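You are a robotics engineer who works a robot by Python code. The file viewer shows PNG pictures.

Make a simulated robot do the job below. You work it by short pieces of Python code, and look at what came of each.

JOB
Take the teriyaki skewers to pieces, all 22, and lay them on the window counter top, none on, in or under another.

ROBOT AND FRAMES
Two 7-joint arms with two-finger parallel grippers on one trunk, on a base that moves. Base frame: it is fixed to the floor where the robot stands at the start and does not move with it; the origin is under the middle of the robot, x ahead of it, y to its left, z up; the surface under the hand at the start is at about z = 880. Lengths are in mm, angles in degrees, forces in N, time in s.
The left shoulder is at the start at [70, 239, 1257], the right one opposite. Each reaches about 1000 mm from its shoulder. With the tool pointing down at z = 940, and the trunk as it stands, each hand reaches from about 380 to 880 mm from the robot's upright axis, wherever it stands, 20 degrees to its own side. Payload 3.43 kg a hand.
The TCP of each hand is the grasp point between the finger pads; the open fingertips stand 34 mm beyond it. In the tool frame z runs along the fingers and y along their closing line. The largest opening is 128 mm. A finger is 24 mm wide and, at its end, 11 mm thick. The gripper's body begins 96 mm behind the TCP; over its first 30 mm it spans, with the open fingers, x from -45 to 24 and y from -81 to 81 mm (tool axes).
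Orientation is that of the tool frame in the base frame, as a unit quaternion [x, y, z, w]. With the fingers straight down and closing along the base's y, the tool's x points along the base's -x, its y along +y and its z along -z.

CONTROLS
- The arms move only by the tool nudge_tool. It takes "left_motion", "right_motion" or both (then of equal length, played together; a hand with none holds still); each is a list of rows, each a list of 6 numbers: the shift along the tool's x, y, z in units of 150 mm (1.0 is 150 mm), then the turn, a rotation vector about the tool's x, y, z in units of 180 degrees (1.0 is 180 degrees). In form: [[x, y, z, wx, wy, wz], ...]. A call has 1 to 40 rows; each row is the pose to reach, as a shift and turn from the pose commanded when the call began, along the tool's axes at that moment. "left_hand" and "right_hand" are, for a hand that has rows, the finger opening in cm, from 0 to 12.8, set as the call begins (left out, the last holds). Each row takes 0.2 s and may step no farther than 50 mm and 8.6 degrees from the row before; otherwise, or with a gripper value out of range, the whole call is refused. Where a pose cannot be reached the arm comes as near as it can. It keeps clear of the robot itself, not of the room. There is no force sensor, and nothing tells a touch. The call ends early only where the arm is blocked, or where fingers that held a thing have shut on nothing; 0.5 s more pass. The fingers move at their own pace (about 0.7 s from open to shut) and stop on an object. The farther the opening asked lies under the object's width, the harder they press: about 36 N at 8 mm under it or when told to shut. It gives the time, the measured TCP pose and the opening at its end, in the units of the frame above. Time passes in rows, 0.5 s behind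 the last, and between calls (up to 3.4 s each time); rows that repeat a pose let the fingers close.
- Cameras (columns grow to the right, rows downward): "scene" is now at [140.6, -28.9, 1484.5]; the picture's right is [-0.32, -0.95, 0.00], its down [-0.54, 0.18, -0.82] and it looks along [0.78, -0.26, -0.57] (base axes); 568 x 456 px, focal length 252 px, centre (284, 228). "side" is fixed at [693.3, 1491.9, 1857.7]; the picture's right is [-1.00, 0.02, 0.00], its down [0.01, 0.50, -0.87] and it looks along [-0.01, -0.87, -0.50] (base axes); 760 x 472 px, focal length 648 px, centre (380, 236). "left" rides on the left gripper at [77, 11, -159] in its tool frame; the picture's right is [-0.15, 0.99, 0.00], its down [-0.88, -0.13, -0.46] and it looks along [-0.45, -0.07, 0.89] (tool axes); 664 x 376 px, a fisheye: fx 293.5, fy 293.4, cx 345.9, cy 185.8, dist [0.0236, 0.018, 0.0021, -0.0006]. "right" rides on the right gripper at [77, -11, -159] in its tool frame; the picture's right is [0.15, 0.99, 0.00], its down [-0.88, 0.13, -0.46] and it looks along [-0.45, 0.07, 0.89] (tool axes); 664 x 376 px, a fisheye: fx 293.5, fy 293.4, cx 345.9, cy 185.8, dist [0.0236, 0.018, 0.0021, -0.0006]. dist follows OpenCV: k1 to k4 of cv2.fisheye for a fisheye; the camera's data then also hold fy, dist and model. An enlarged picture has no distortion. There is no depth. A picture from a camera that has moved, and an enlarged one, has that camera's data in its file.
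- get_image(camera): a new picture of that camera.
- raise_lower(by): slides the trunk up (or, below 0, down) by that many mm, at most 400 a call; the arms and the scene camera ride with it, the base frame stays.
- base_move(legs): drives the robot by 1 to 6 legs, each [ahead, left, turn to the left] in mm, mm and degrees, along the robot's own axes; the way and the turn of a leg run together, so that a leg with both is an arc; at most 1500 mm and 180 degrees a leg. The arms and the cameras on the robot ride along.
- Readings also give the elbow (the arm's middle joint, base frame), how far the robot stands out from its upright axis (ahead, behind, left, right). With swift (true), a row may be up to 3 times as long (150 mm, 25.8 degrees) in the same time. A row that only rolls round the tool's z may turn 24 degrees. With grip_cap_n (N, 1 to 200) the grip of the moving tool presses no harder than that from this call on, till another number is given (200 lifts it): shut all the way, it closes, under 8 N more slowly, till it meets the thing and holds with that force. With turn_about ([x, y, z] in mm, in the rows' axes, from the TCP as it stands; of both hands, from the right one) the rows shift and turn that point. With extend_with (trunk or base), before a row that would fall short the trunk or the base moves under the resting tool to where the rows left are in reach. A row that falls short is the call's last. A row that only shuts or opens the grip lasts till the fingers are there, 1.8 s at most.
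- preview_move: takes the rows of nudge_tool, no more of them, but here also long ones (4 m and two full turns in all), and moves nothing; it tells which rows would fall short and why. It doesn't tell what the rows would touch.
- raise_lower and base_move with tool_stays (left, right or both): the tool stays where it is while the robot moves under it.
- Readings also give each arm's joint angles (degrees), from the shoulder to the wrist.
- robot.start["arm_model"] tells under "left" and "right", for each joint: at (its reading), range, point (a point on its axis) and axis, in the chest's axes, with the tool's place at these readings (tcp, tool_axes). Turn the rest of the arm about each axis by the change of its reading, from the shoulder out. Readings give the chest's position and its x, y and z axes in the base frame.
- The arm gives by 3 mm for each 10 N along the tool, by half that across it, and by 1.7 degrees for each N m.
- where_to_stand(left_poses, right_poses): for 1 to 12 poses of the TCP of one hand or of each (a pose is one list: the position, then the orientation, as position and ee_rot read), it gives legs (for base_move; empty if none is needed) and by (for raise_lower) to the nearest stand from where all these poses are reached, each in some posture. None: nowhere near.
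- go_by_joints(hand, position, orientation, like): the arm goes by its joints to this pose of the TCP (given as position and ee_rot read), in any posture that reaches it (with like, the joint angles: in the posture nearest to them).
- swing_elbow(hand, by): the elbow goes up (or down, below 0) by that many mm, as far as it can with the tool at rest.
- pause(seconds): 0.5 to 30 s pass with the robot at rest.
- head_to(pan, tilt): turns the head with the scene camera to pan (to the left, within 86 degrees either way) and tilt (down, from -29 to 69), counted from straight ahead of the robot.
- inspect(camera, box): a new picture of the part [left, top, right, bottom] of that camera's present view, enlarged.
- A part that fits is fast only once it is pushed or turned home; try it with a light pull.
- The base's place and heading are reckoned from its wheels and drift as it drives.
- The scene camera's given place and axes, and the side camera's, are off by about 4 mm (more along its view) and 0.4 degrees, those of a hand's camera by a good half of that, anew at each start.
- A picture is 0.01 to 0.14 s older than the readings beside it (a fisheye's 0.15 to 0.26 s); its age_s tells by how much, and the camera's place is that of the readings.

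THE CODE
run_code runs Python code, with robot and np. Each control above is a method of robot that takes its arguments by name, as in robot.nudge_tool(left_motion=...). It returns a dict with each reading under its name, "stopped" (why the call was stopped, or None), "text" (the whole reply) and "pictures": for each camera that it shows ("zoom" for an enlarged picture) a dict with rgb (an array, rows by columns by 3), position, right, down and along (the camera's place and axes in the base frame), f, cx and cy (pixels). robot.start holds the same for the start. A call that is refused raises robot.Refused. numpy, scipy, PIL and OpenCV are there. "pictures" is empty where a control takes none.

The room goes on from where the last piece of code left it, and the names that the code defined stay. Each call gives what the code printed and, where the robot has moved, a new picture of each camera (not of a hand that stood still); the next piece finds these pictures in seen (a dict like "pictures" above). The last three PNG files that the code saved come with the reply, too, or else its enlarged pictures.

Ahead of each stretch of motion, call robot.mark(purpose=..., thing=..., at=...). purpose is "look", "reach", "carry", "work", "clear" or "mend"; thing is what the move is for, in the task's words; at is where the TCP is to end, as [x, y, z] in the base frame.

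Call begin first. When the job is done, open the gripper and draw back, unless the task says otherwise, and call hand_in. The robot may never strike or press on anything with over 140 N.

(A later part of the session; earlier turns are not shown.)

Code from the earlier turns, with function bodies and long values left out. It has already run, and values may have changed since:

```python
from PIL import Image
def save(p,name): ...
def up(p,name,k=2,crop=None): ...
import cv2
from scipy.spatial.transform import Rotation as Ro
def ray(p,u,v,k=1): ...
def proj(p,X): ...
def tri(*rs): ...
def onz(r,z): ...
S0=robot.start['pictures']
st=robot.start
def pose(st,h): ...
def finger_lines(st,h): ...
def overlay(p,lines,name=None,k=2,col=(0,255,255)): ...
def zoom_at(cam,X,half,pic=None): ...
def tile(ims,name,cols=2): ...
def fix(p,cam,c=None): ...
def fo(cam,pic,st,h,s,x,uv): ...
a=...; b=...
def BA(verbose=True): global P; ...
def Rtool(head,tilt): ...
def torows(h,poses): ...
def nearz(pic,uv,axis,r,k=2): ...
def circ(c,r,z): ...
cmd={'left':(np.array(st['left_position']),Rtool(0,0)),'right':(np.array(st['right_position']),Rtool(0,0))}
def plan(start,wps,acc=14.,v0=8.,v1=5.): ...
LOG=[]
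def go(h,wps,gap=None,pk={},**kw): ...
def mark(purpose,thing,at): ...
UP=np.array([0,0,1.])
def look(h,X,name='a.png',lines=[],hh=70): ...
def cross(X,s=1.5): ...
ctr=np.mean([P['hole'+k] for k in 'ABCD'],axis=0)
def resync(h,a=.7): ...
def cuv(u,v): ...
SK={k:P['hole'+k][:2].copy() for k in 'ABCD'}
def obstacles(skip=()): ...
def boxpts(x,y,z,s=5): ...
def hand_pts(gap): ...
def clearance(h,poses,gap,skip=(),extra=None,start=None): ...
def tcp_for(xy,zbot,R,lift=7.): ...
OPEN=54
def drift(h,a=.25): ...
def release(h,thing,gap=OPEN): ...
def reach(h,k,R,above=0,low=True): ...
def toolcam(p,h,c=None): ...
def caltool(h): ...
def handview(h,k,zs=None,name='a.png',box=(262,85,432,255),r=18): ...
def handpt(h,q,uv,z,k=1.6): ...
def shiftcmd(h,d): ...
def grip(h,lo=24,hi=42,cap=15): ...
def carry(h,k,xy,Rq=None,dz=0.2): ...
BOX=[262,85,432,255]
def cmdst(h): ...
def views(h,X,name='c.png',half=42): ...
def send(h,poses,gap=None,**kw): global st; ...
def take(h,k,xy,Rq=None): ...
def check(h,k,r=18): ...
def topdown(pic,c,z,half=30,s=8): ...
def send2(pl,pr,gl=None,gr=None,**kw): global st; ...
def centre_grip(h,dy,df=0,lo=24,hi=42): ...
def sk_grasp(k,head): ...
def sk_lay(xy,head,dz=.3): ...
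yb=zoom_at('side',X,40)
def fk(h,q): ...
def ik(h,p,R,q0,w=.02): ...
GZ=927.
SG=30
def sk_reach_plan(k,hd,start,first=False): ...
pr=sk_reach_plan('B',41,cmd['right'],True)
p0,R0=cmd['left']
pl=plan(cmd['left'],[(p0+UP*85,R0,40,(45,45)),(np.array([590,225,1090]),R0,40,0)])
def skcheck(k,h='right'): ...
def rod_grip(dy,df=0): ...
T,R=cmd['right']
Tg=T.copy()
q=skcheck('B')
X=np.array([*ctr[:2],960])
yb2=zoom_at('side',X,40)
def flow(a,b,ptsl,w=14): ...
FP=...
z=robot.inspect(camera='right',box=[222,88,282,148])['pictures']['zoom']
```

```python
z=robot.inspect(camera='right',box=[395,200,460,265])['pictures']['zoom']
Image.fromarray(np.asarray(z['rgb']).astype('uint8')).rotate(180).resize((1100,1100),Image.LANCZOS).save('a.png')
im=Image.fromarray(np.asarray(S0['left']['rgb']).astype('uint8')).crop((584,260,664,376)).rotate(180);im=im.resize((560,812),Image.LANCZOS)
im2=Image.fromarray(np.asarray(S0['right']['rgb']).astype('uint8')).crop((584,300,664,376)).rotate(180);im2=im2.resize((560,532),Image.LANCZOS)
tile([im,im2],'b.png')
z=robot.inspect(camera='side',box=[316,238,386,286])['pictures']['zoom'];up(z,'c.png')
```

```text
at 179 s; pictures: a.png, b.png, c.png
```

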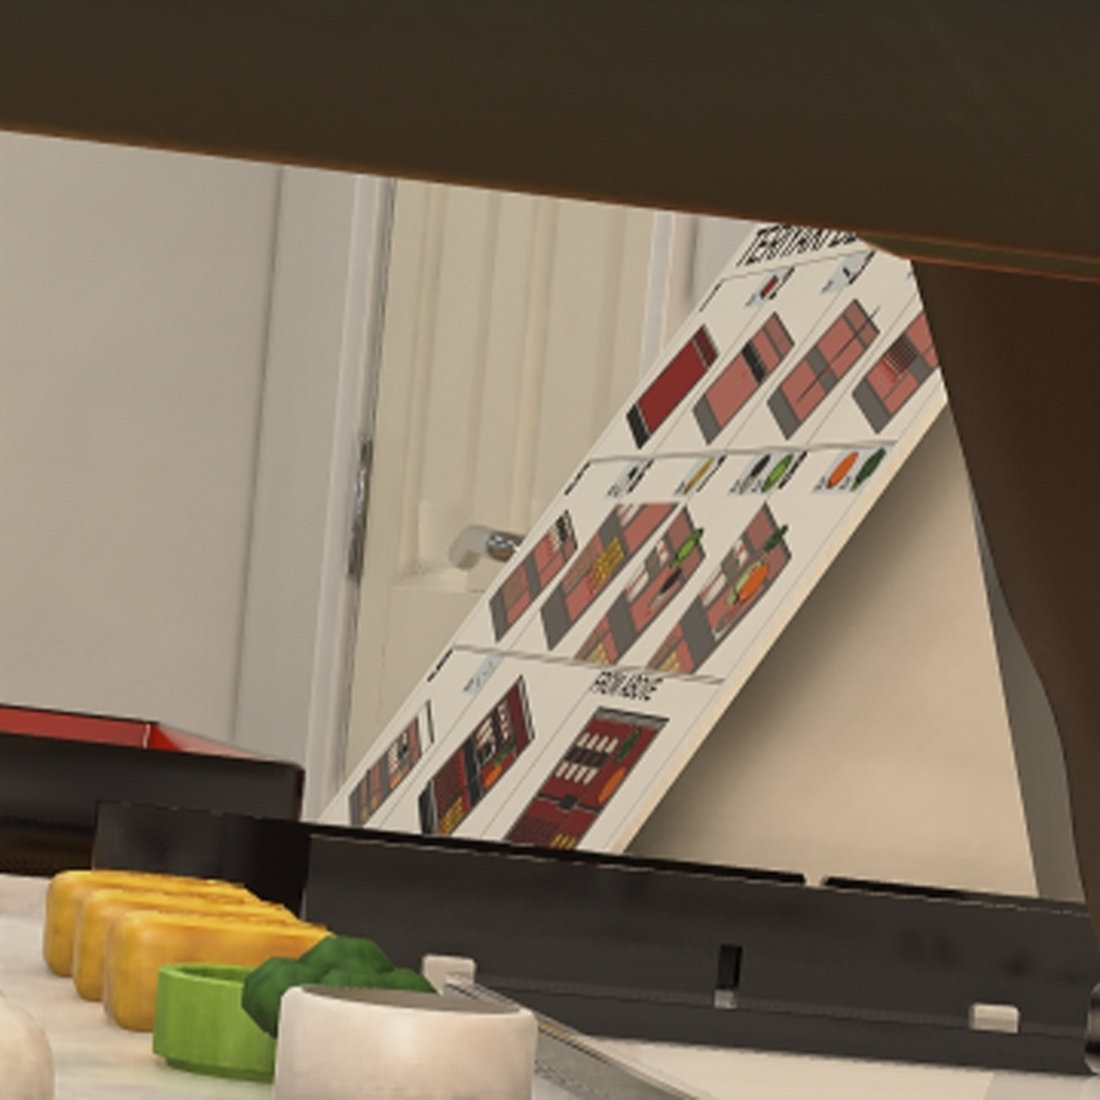

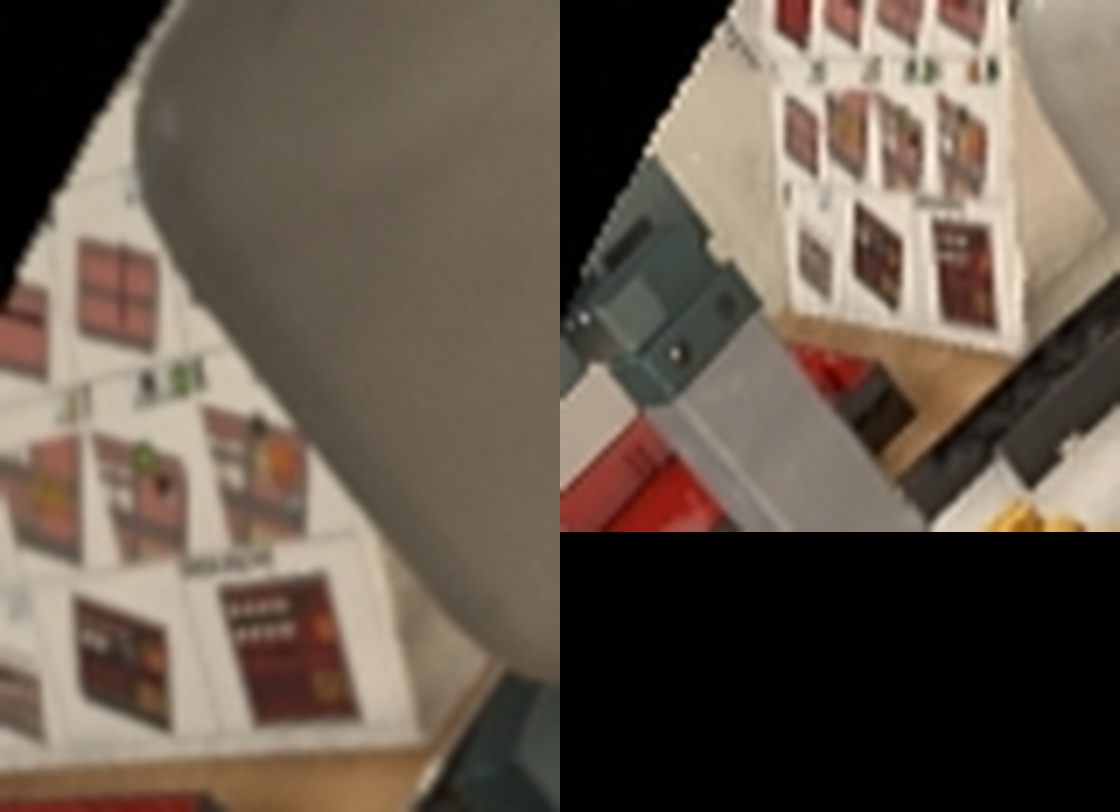

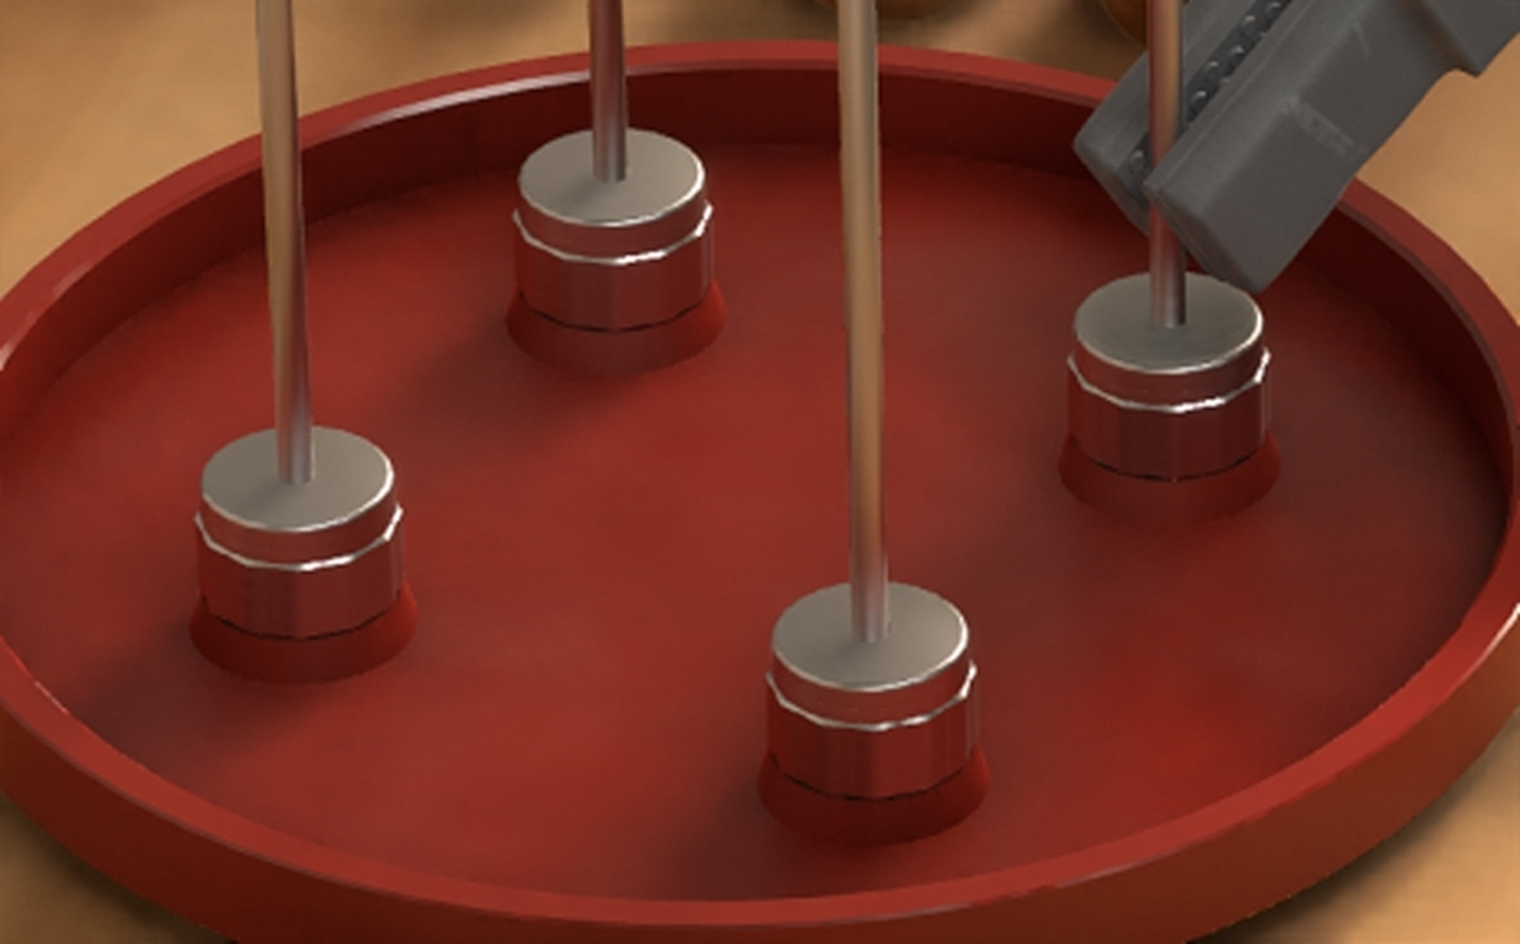

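```python
import os,glob
fs=sorted(glob.glob('*_zoom.png'));print(fs[-16:],[Image.open(f).size for f in fs[-16:]])
sq=[f for f in fs[-16:] if Image.open(f).size==(664,664)]
print(sq)
a=Image.open(sq[0]).convert('RGB');b=Image.open(sq[1]).convert('RGB')
tile([a.crop((245,35,445,255)).resize((800,880),Image.LANCZOS),b.crop((259,41,459,261)).resize((800,880),Image.LANCZOS)],'a.png')
```

```text
[] []
[]
Traceback (most recent call last):
  File "code42", line 5, in <module>
    a=Image.open(sq[0]).convert('RGB');b=Image.open(sq[1]).convert('RGB')
                 ~~^^^
IndexError: list index out of range
at 179 s; pictures: none, as the robot has not moved
```

```python
print(os.getcwd(),os.listdir('.')[:30]); print([ (d,sorted(os.listdir(d))[-30:]) for d in os.listdir('.') if os.path.isdir(d)])
```

```text
/workdir/runs/start0 ['now.json', '.link', '.new', 'a.png', '.mark', 'c.png', '.shown', 'printed.txt', 'pics', 'b.png']
[('.link', ['out22', 'out23', 'out24', 'out25', 'out26', 'out27', 'out28', 'out29', 'out3', 'out30', 'out31', 'out32', 'out33', 'out34', 'out35', 'out36', 'out37', 'out38', 'out39', 'out4', 'out40', 'out41', 'out42', 'out5', 'out6', 'out7', 'out8', 'out9', 'pid', 'up']), ('.shown', ['033_1.jpg', '033_1.png', '034_0.jpg', '034_0.png', '034_1.jpg', '034_1.png', '035_0.jpg', '035_0.png', '035_1.jpg', '035_1.png', '038_0.jpg', '038_0.png', '038_1.jpg', '038_1.png', '039_0.jpg', '039_0.png', '039_1.jpg', '039_1.png', '040_0.jpg', '040_0.png', '040_1.jpg', '040_1.png', '040_2.jpg', '040_2.png', '041_0.jpg', '041_0.png', '041_1.jpg', '041_1.png', '041_2.jpg', '041_2.png']), ('pics', ['303_zoom.json', '303_zoom.png', '304_scene.json', '304_scene.png', '305_zoom.json', '305_zoom.png', '306_side.json', '306_side.png', '307_zoom.json', '307_zoom.png', '308_left.json',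 '308_left.png', '308_right.json', '308_right.png', '308_scene.json', '308_scene.png', '308_side.json', '308_side.png', '309_side.json', '309_side.png', '310_zoom.json', '310_zoom.png', '311_zoom.json', '311_zoom.png', '312_zoom.json', '312_zoom.png', '313_zoom.json', '313_zoom.png', '314_zoom.json', '314_zoom.png'])]
at 179 s; pictures: none, as the robot has not moved
```

```python
fs=sorted(glob.glob('pics/*_zoom.png'))
sq=[f for f in fs[-12:] if Image.open(f).size==(664,664)]
print(sq)
a=Image.open(sq[0]).convert('RGB');b=Image.open(sq[1]).convert('RGB')
tile([a.crop((245,35,445,255)).resize((800,880),Image.LANCZOS),b.crop((259,41,459,261)).resize((800,880),Image.LANCZOS)],'a.png')
A=cv2.cvtColor(np.array(a),cv2.COLOR_RGB2GRAY);B=cv2.cvtColor(np.array(b),cv2.COLOR_RGB2GRAY)
pl_={'coneL':(265,72),'coneR':(423,92),'dark':(345,91),'brightL':(264,160),'bright':(380,165),'collar':(345,186),'Csock':(135,255),'Ccone':(88,193),'chick':(420,345),'card':(620,560)}
p=np.array(list(pl_.values()),'float32').reshape(-1,1,2)
p2,s,_=cv2.calcOpticalFlowPyrLK(A,B,p,p+np.array([14,6],'float32'),winSize=(21,21),maxLevel=1,flags=cv2.OPTFLOW_USE_INITIAL_FLOW)
print({k:(y-x)[0].round(2).tolist() for k,x,y in zip(pl_,p.astype(float),p2.astype(float))},q['f'])
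```

```text
['pics/294_zoom.png', 'pics/303_zoom.png', 'pics/311_zoom.png', 'pics/312_zoom.png', 'pics/313_zoom.png']
{'coneL': [14.39, 6.4], 'coneR': [12.51, 5.31], 'dark': [14.18, 5.71], 'brightL': [14.55, 5.32], 'bright': [-17.91, -5.89], 'collar': [14.09, 4.55], 'Csock': [9.61, 6.79], 'Ccone': [9.77, 7.65], 'chick': [-35.7, 38.21], 'card': [-64.62, 114.16]} 1074.6
at 179 s; pictures: a.png
```

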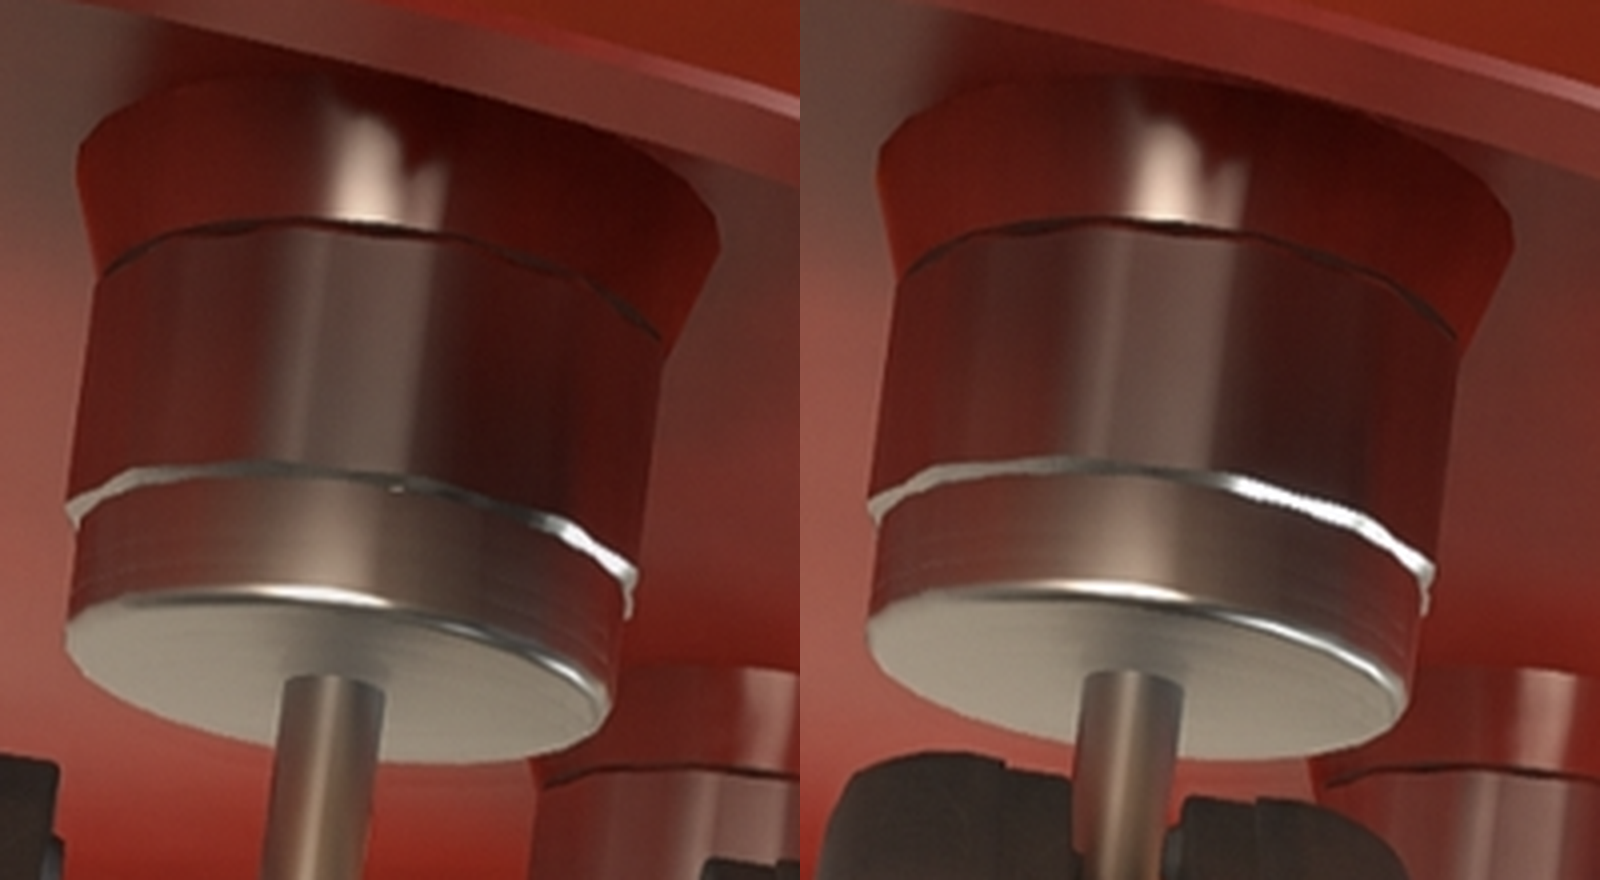

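```python
def yaw_about(pose_,c,deg,dz=0):
    p,R=pose_;Rz=Ro.from_euler('z',deg,degrees=True).as_matrix();c=np.array([*c[:2],0])
    return c+Rz@(p-c)+UP*dz,Rz@R
T,R=cmd['right']; g0=(Tg.copy(),R)
ps=[yaw_about(g0,SK['B'],1,2),yaw_about(g0,SK['B'],4,.5),yaw_about(g0,SK['B'],8,.5),yaw_about(g0,SK['B'],12,.5)]
print(robot.preview_move(right_motion=torows('right',ps))['text'])
SB=[316,238,386,286]
s0=robot.inspect(camera='side',box=SB)['pictures']['zoom']
mark('work','skewer',ps[-1][0]); send('right',ps)
s1=robot.inspect(camera='side',box=SB)['pictures']['zoom'];up(s1,'c.png')
z=robot.inspect(camera='right',box=[318,85,386,153])['pictures']['zoom'];up(z,'a.png',1.3)
yb3=zoom_at('side',np.array([*ctr[:2],960]),40);flow(yb,yb3,FP);print(st['right_joint angles'])
```

```text
every row is in reach
right 4 rows t 180.3 p [679.6 -57.5 943.3] err [ 2.7 -0.6 -1.4] [0.05, -0.04, 0.13] gap 4.1 elbow [403.8, -501.6, 1181.7] stop None
{'sockA': [0.08, -0.25], 'sockD': [-0.42, -0.02], 'sockC': [-0.97, -0.05], 'tipB': [-0.36, -0.38], 'tipC': [-0.66, -0.25], 'rimL': [-0.4, -0.03], 'onion': [-0.0, 0.0]}
[77.7, 41.7, -102.2, 105.9, -143.2, 20.1, -136.0]
at 180 s; pictures: scene, right, side, c.png, a.png
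```

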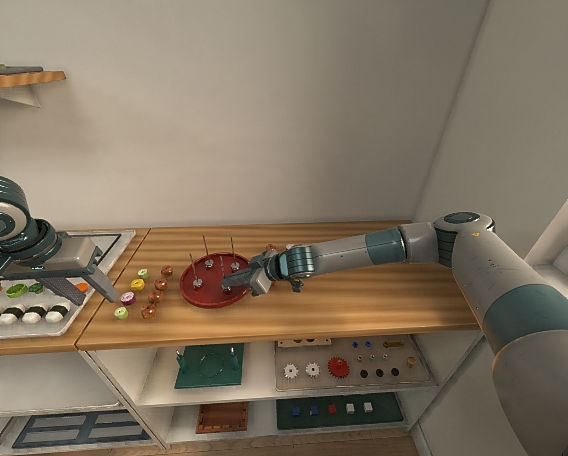

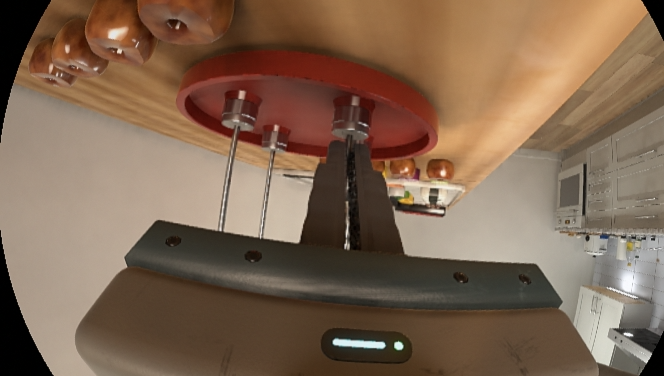

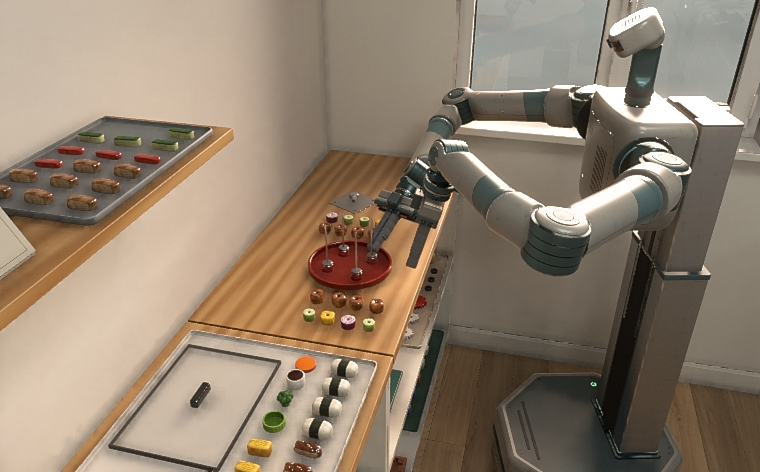

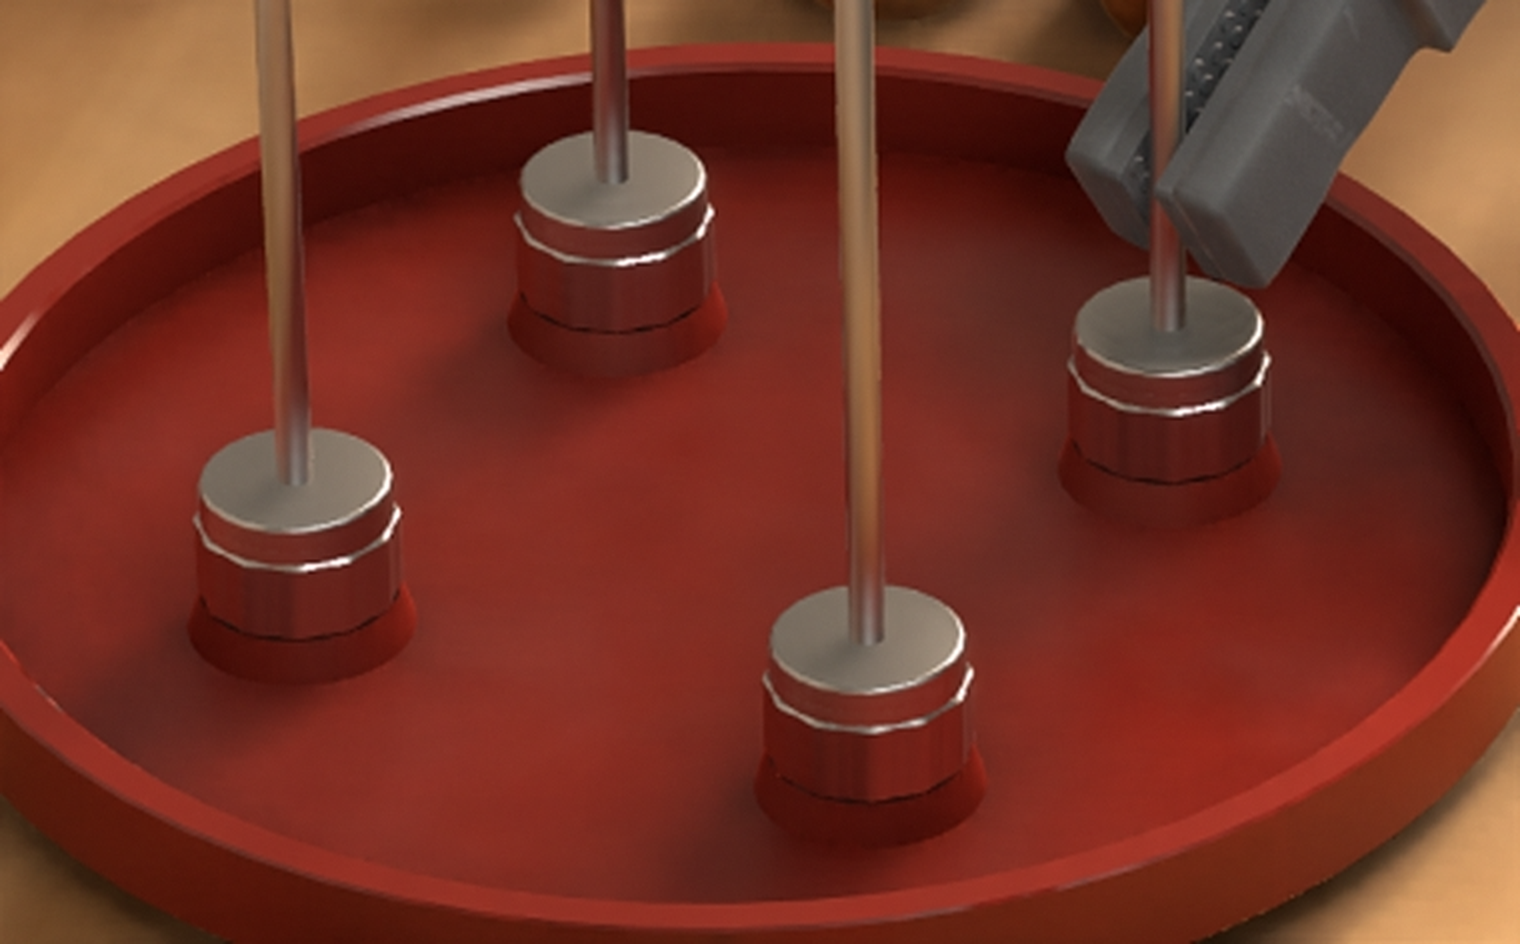

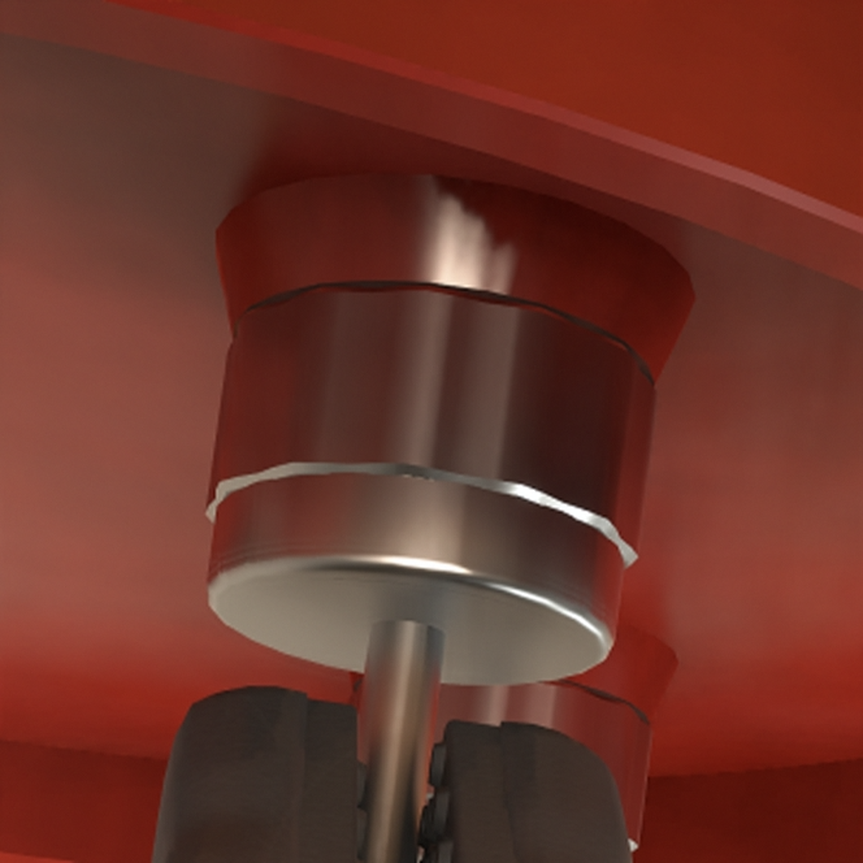

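```python
def enh(im,s=12,g=6):
    A=cv2.cvtColor(np.array(im),cv2.COLOR_RGB2GRAY).astype('float32');A=cv2.GaussianBlur(A,(0,0),1.0)
    return Image.fromarray(np.clip(128+g*(A-cv2.GaussianBlur(A,(0,0),s)),0,255).astype('uint8')).convert('RGB')
a=Image.open('pics/311_zoom.png').convert('RGB');b=Image.fromarray(np.asarray(z['rgb']).astype('uint8'))
tile([enh(i,5,14).crop((140,330,510,560)).resize((1295,805),Image.LANCZOS) for i in (a,b)],'a.png',1)
ims=[Image.fromarray(np.asarray(s['rgb']).astype('uint8')) for s in (s0,s1)]
tile([enh(i,3,12).crop((520,120,650,270)).resize((780,900),Image.LANCZOS) for i in ims],'b.png')
```

```text
at 180 s; pictures: a.png, b.png
```

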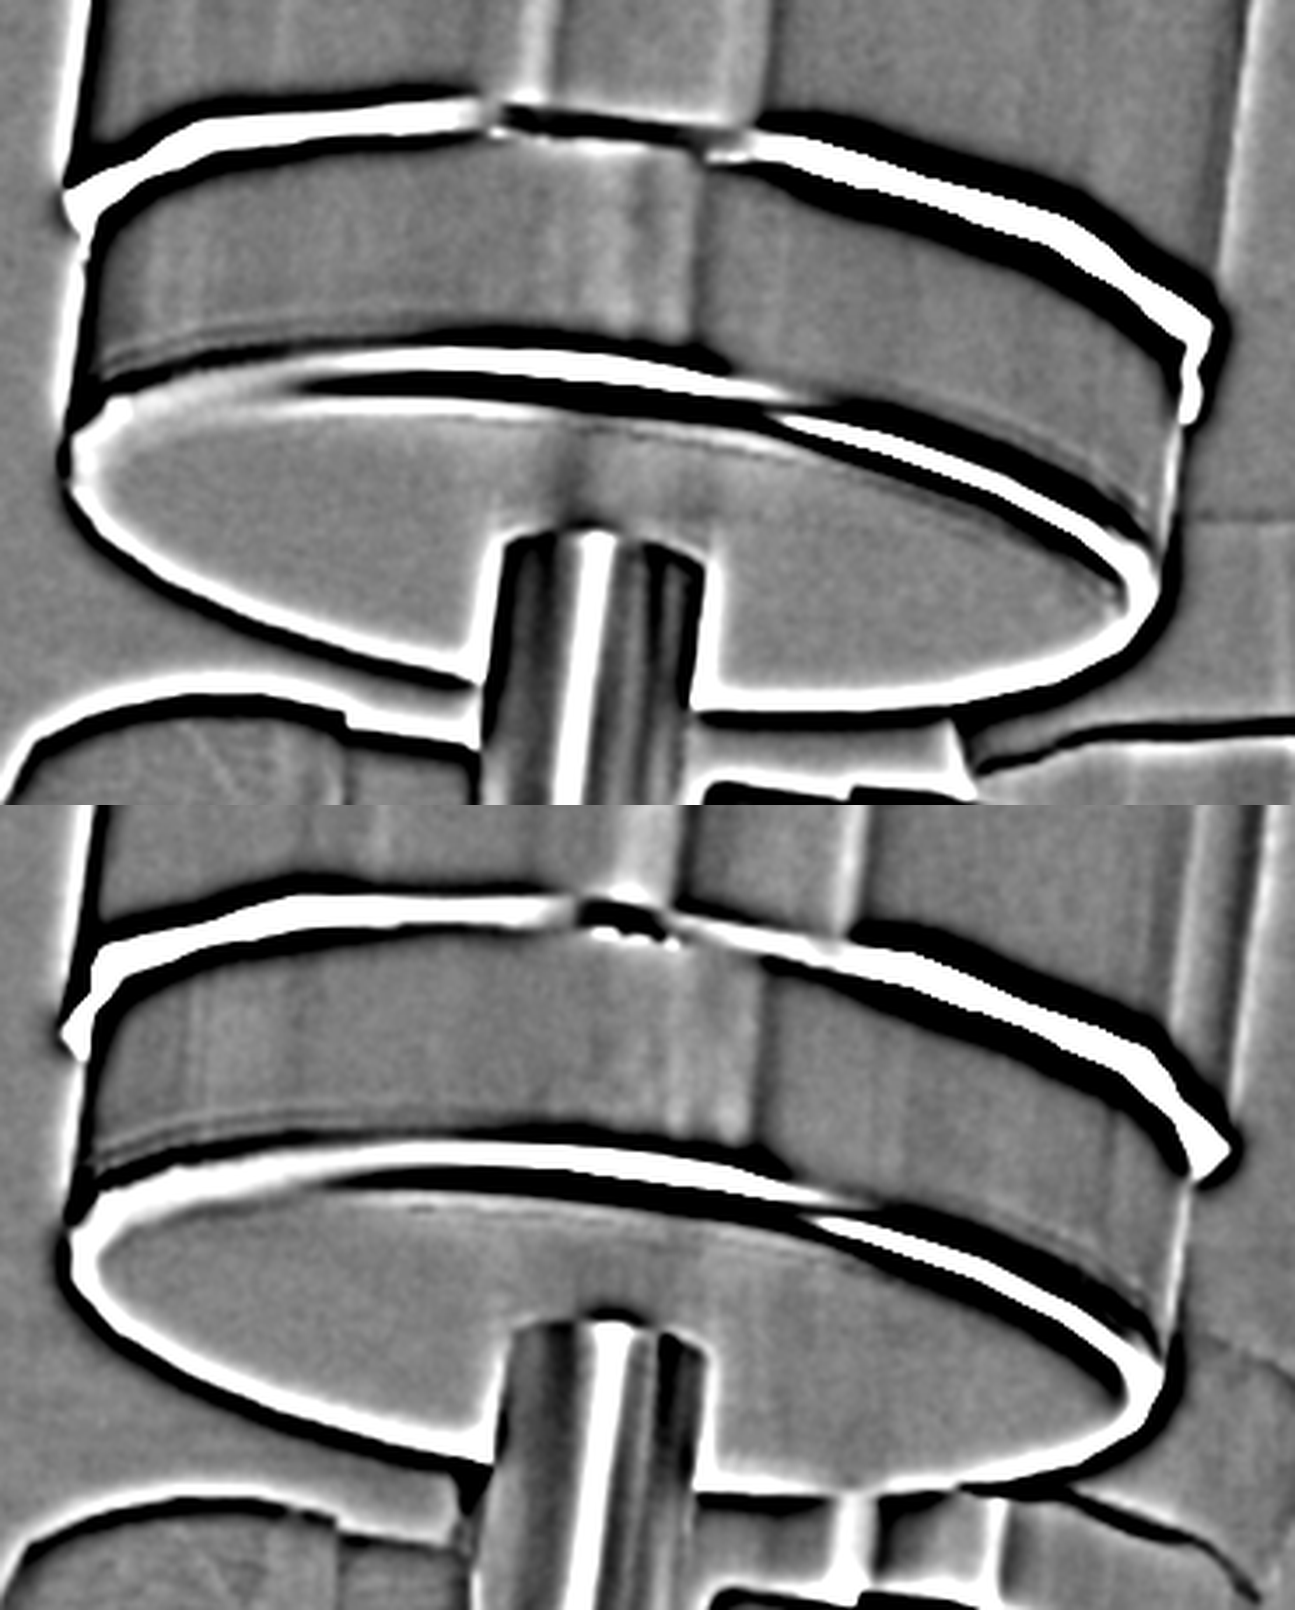

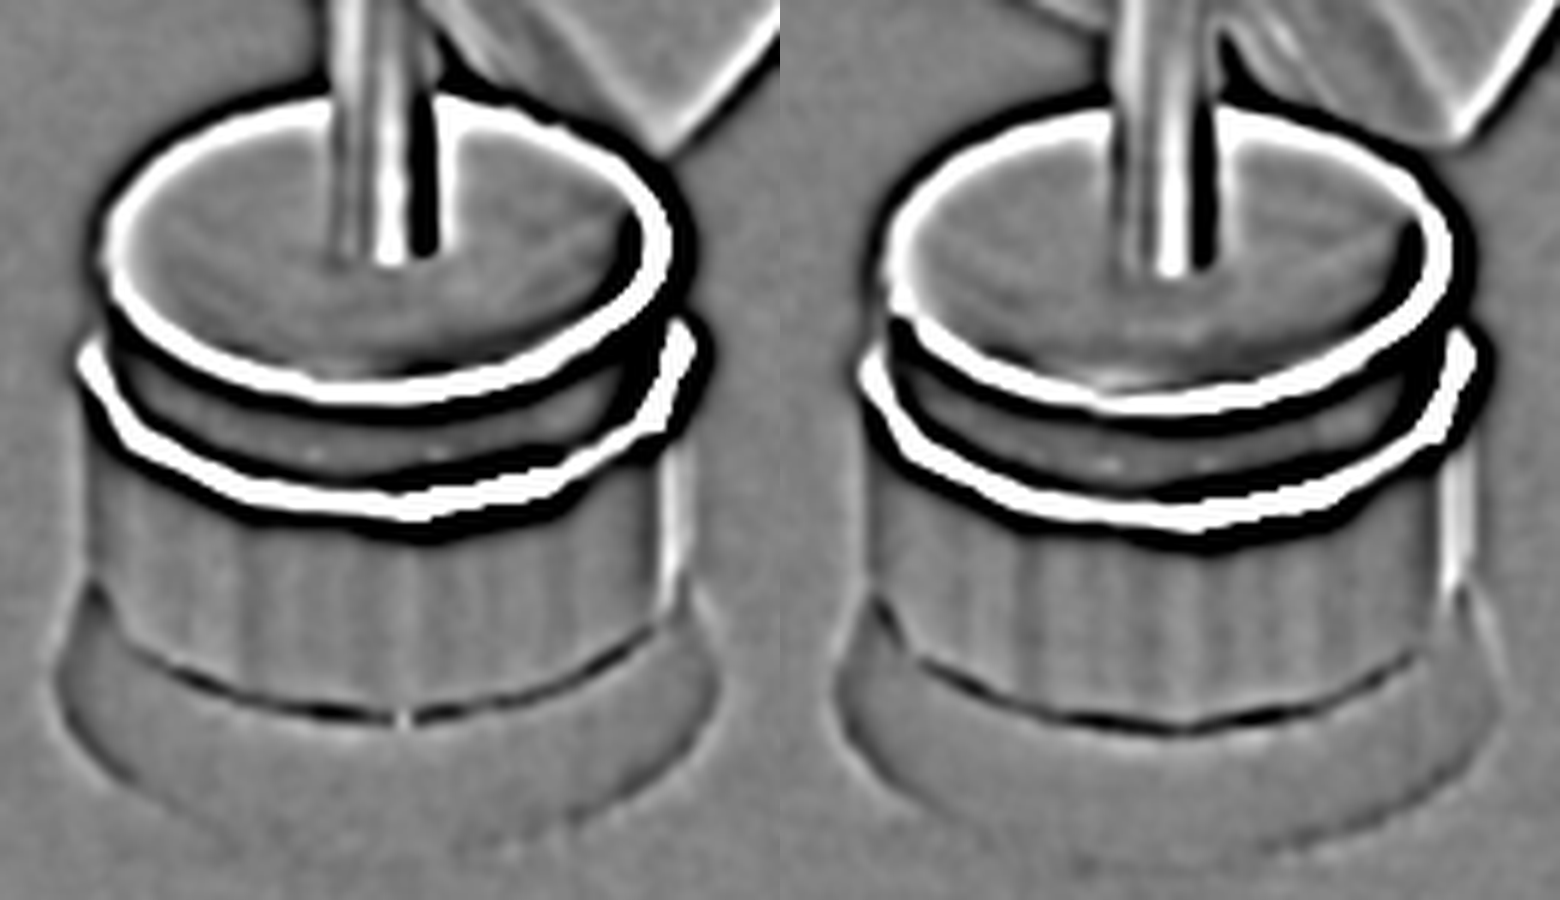

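```python
for k,d in (('A',(.3,-.3)),('B',(.5,-.5)),('C',(.7,0)),('D',(.4,0))): SK[k]=SK[k]+np.array(d)
ctr=np.array([*np.mean(list(SK.values()),axis=0),884.5]);print(ctr)
shiftcmd('left',[.5,1.8,.8])
RH=Rtool(-28,0); TH0=np.array([*ctr[:2],884.5+34])
pl=plan(cmd['left'],[(np.array([*ctr[:2],1095]),RH,45,(50,25)),(TH0+UP*14,RH,32,0),(TH0+UP*4,RH,10,0)],v1=3)
def hand_pts(gap):
    g=gap/2;Q=[]
    for s in (-1,1):
        Q+=[boxpts((-12,12),(s*g,s*(g+11)),(4,34),4),boxpts((-12.5,12.5),(s*g,s*(g+20)),(-45,4)),boxpts((-13,13),(s*g,s*(g+25)),(-96,-45))]
    Q+=[boxpts((-25,25),(-81,81),(-160,-96),6),boxpts((-45,-24),(-30,30),(-165,-118),6),boxpts((55,105),(-35,35),(-200,-145),10),boxpts((-45,45),(-45,45),(-280,-160),15)]
    return np.vstack(Q)
print(len(pl),clearance('left',pl,OPEN,skip=('tray',)),robot.preview_move(left_motion=torows('left',pl+[(TH0-UP*10,RH)]))['text'])
from scipy.spatial import cKDTree
def handdist(pl_,gl,pr_,gr):
    A=hand_pts(gl)@pl_[1].T+pl_[0];B=hand_pts(gr)@pr_[1].T+pr_[0];return cKDTree(A).query(B)[0].min()
print(min(handdist(p,OPEN,cmd['right'],4) for p in pl))
for p in (pl[6],pl[-1]): print(ik('left',*p,np.array(st['left_joint angles'])))
```

```text
[754.7 -16.5 884.5]
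16 [(9.5, 'table'), (16.9, 'spikeD'), (17.2, 'spikeB'), (17.5, 'spikeA')] every row is in reach
19.06622305506775
(array([  95.1,   10.5,  -87.4,   65.2,  -88.5,   93.2, -150.3]), np.float64(0.01476780586765052))
(array([  82.3,   -1.7,  -91.3,   42.5,  -94.5,   83.5, -163.4]), np.float64(0.033439432773521))
at 180 s; pictures: scene, side
```

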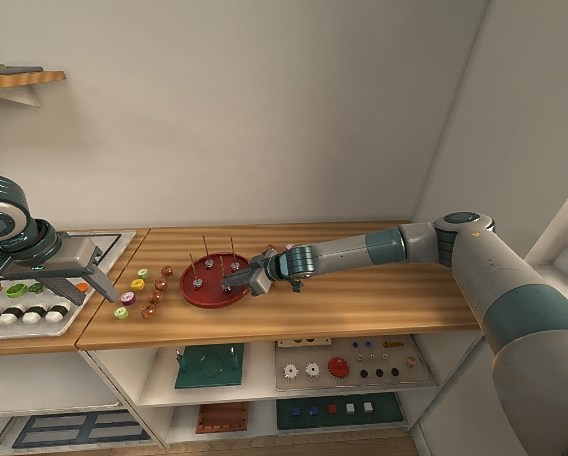

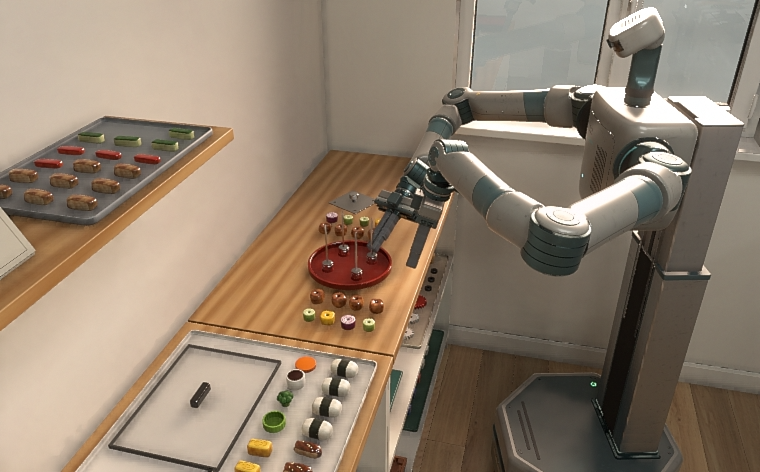

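```python
eb=np.array([np.cos(np.radians(62)),np.sin(np.radians(62)),0])
TH0=np.array([*ctr[:2],884.5+34])+eb*8
pl=plan(cmd['left'],[(np.array([*TH0[:2],1100]),RH,45,(45,22)),(TH0+UP*10,RH,32,0),(TH0-UP*5,RH,6,0)],v1=3)
print(clearance('left',pl,OPEN,skip=('tray',)),robot.preview_move(left_motion=torows('left',pl))['text'])
mark('reach','tray of the teriyaki skewers',pl[-1][0]); send('left',pl)
print(st['text'])
s2=robot.inspect(camera='side',box=[300,195,410,295])['pictures']['zoom'];up(s2,'c.png')
z=robot.inspect(camera='right',box=[200,40,460,240])['pictures']['zoom'];up(z,'a.png',1.5)
yb3=zoom_at('side',np.array([755.1,-16.1,960]),40);flow(yb,yb3,FP)
```

```text
[(0.5, 'table'), (8.0, 'spikeD'), (17.3, 'spikeB'), (17.5, 'sockD')] every row is in reach
left 18 rows t 184.3 p [760.6  -9.8 919.3] err [ 2.1 -0.4  5.8] [-0.03, -0.11, -0.02] gap 54.3 elbow [496.0, 201.7, 1204.7] stop None
clock: 184.3
left_position: [760.6, -9.8, 919.3]
left_ee_rot: [0.242, 0.97, 0.0, 0.001]
left_finger_gap: 54.3
left_joint angles: [83.5, -0.7, -94.3, 43.6, -91.6, 82.0, -163.4]
left_elbow: [496.0, 201.7, 1204.7]
right_position: [679.6, -57.8, 943.3]
right_ee_rot: [-0.391, 0.783, 0.216, 0.433]
right_finger_gap: 4.1
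right_joint angles: [78.0, 41.7, -102.4, 106.0, -143.0, 20.1, -136.0]
right_elbow: [399.7, -499.9, 1177.3]
left joints allow a turn about the tool's z of: [0.0, -330.0]
trunk travel left (down, up): [-737.0, 203.0]
robot x, y, heading: [-1.2, -1.0, 0.1]
stands out: [815.0, 299.0, 299.0, 578.0]
chest position: [7.0, -2.5, 1256.0]
chest axes: [[1.0, 0.0002, -0.0044], [-0.0002, 1.0, 0.0007], [0.0044, -0.0007, 1.0]]
head pan, tilt: [-18.6, 34.5]
{'sockA': [0.23, -0.38], 'sockD': [-0.52, -0.06], 'sockC': [-0.02, -1.11], 'tipB': [-0.43, -0.67], 'tipC': [42.12, 83.63], 'rimL': [-0.42, -0.03], 'onion': [-3.72, -0.93]}
at 184 s; pictures: scene, left, side, c.png, a.png
```

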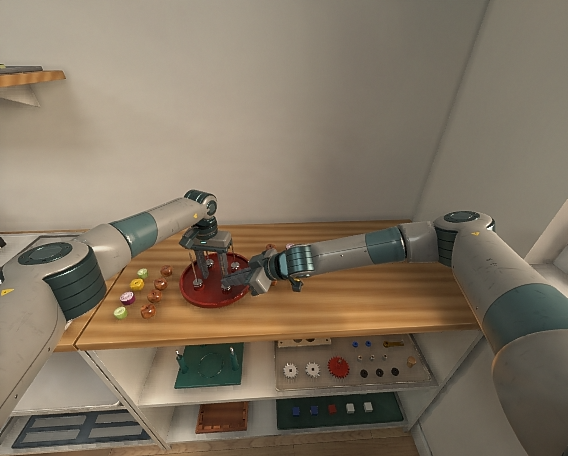

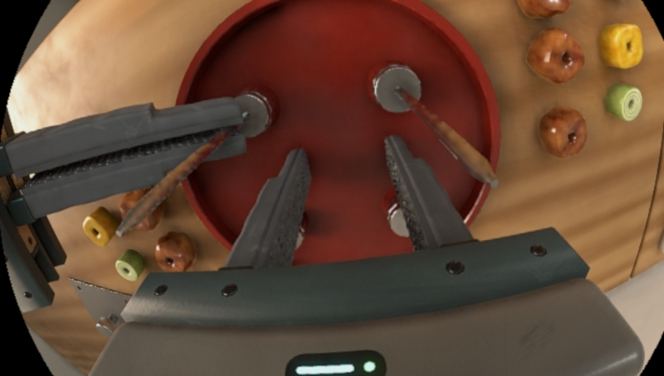

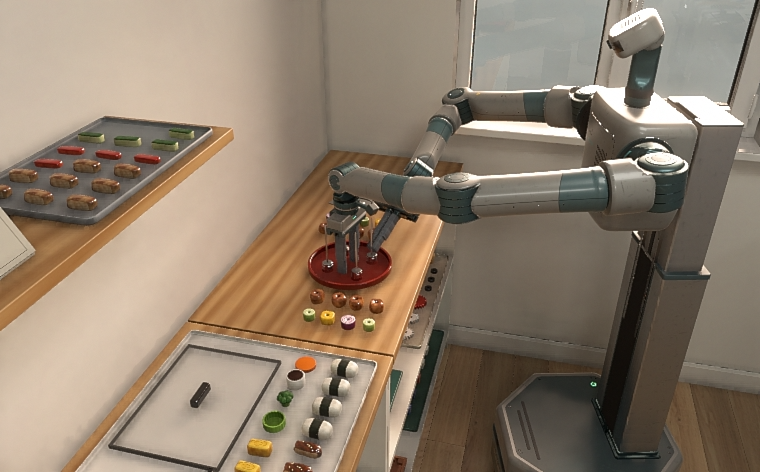

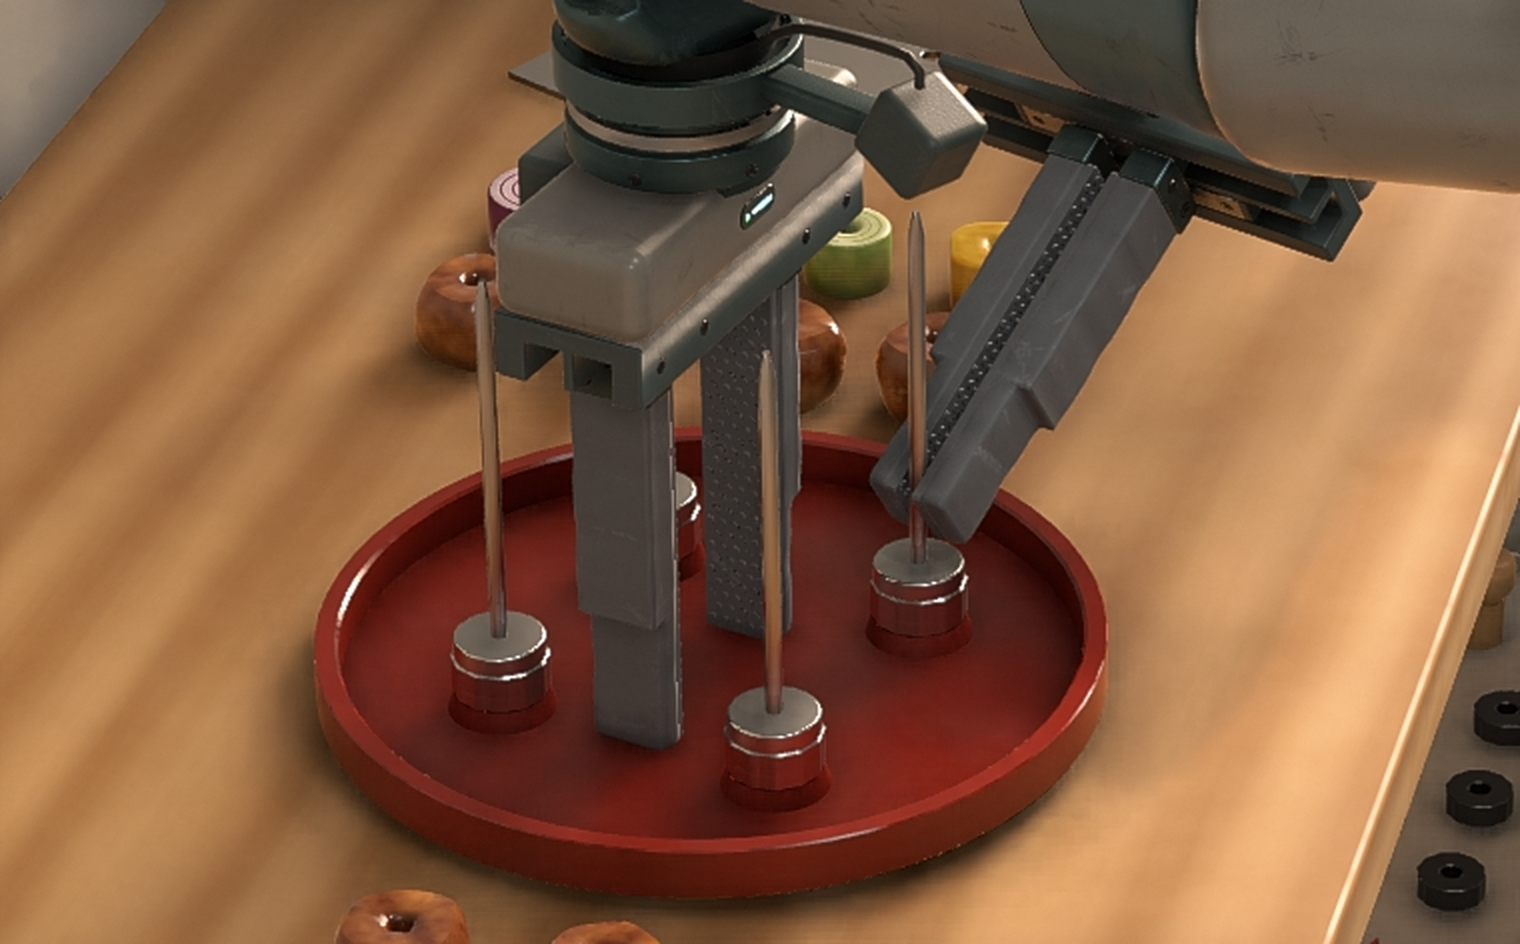

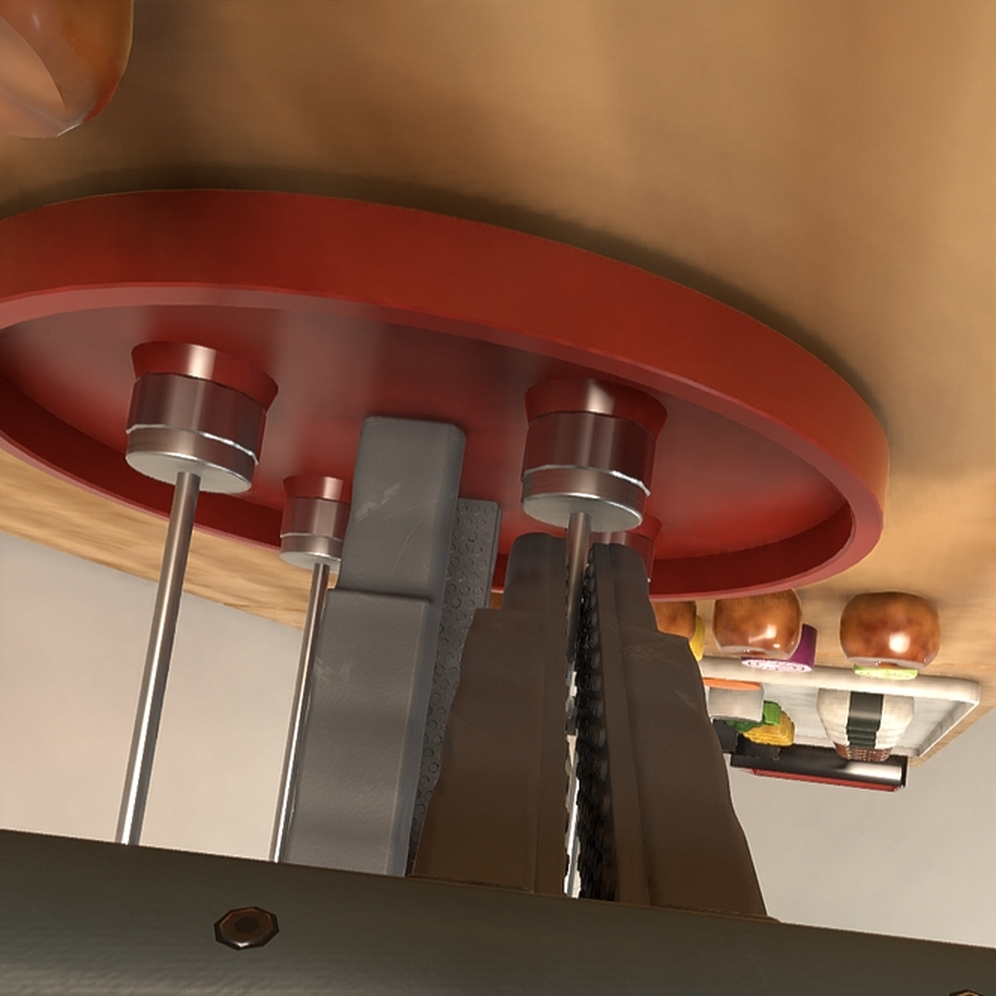

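```python
def send(h,poses,gap=None,tol=8,**kw):
    global st
    a={h+'_motion':torows(h,poses)}
    if gap is not None: a[h+'_hand']=gap/10
    r=robot.nudge_tool(**a,**kw); st=r; cmd[h]=poses[-1]
    p,R=pose(r,h); e=p-poses[-1][0]; er=np.degrees(Ro.from_matrix(R@poses[-1][1].T).as_rotvec())
    LOG.append((h,e,er))
    print(h,len(poses),'rows t',r['clock'],'p',p,'err',e,np.round(er,2).tolist(),'gap',r[h+'_finger_gap'],'q',r[h+'_joint angles'],'stop',r['stopped'])
    if r['stopped'] or np.linalg.norm(e)>tol: print(r['text']); raise RuntimeError('stopped')
    return r
g1=cmd['right'];T,R=g1
mark('work','skewer',T+UP*12)
send('right',[(T+UP*d,R) for d in (3,6,9,12)],tol=20)
print(st['left_position'])
s3=robot.inspect(camera='side',box=[300,195,410,295])['pictures']['zoom'];up(s3,'c.png')
z=robot.inspect(camera='right',box=[200,40,460,240])['pictures']['zoom'];up(z,'a.png',1.5)
FP2={'A':(775,750),'B':(918,600),'Bcone':(875,635),'D':(500,675),'tipB':(916,225),'rimR':(1100,640),'rimL':(325,650),'rail':(1335,245)}
flow(s2,s3,FP2)
```

```text
right 4 rows t 185.8 p [679.3 -59.4 947. ] err [ 2.4 -2.5 -9.7] [-0.95, 0.85, -0.16] gap 4.8 q [79.7, 41.6, -103.6, 106.5, -141.2, 21.1, -136.2] stop None
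[760.7, -11.7, 919.5]
{'A': [0.77, -0.99], 'B': [-0.73, -1.17], 'Bcone': [-0.46, -1.13], 'D': [0.29, -0.49], 'tipB': [-0.26, -0.65], 'rimR': [-0.21, -0.35], 'rimL': [-0.18, -0.29], 'rail': [-0.54, -4.97]}
at 186 s; pictures: scene, right, side, c.png, a.png
```

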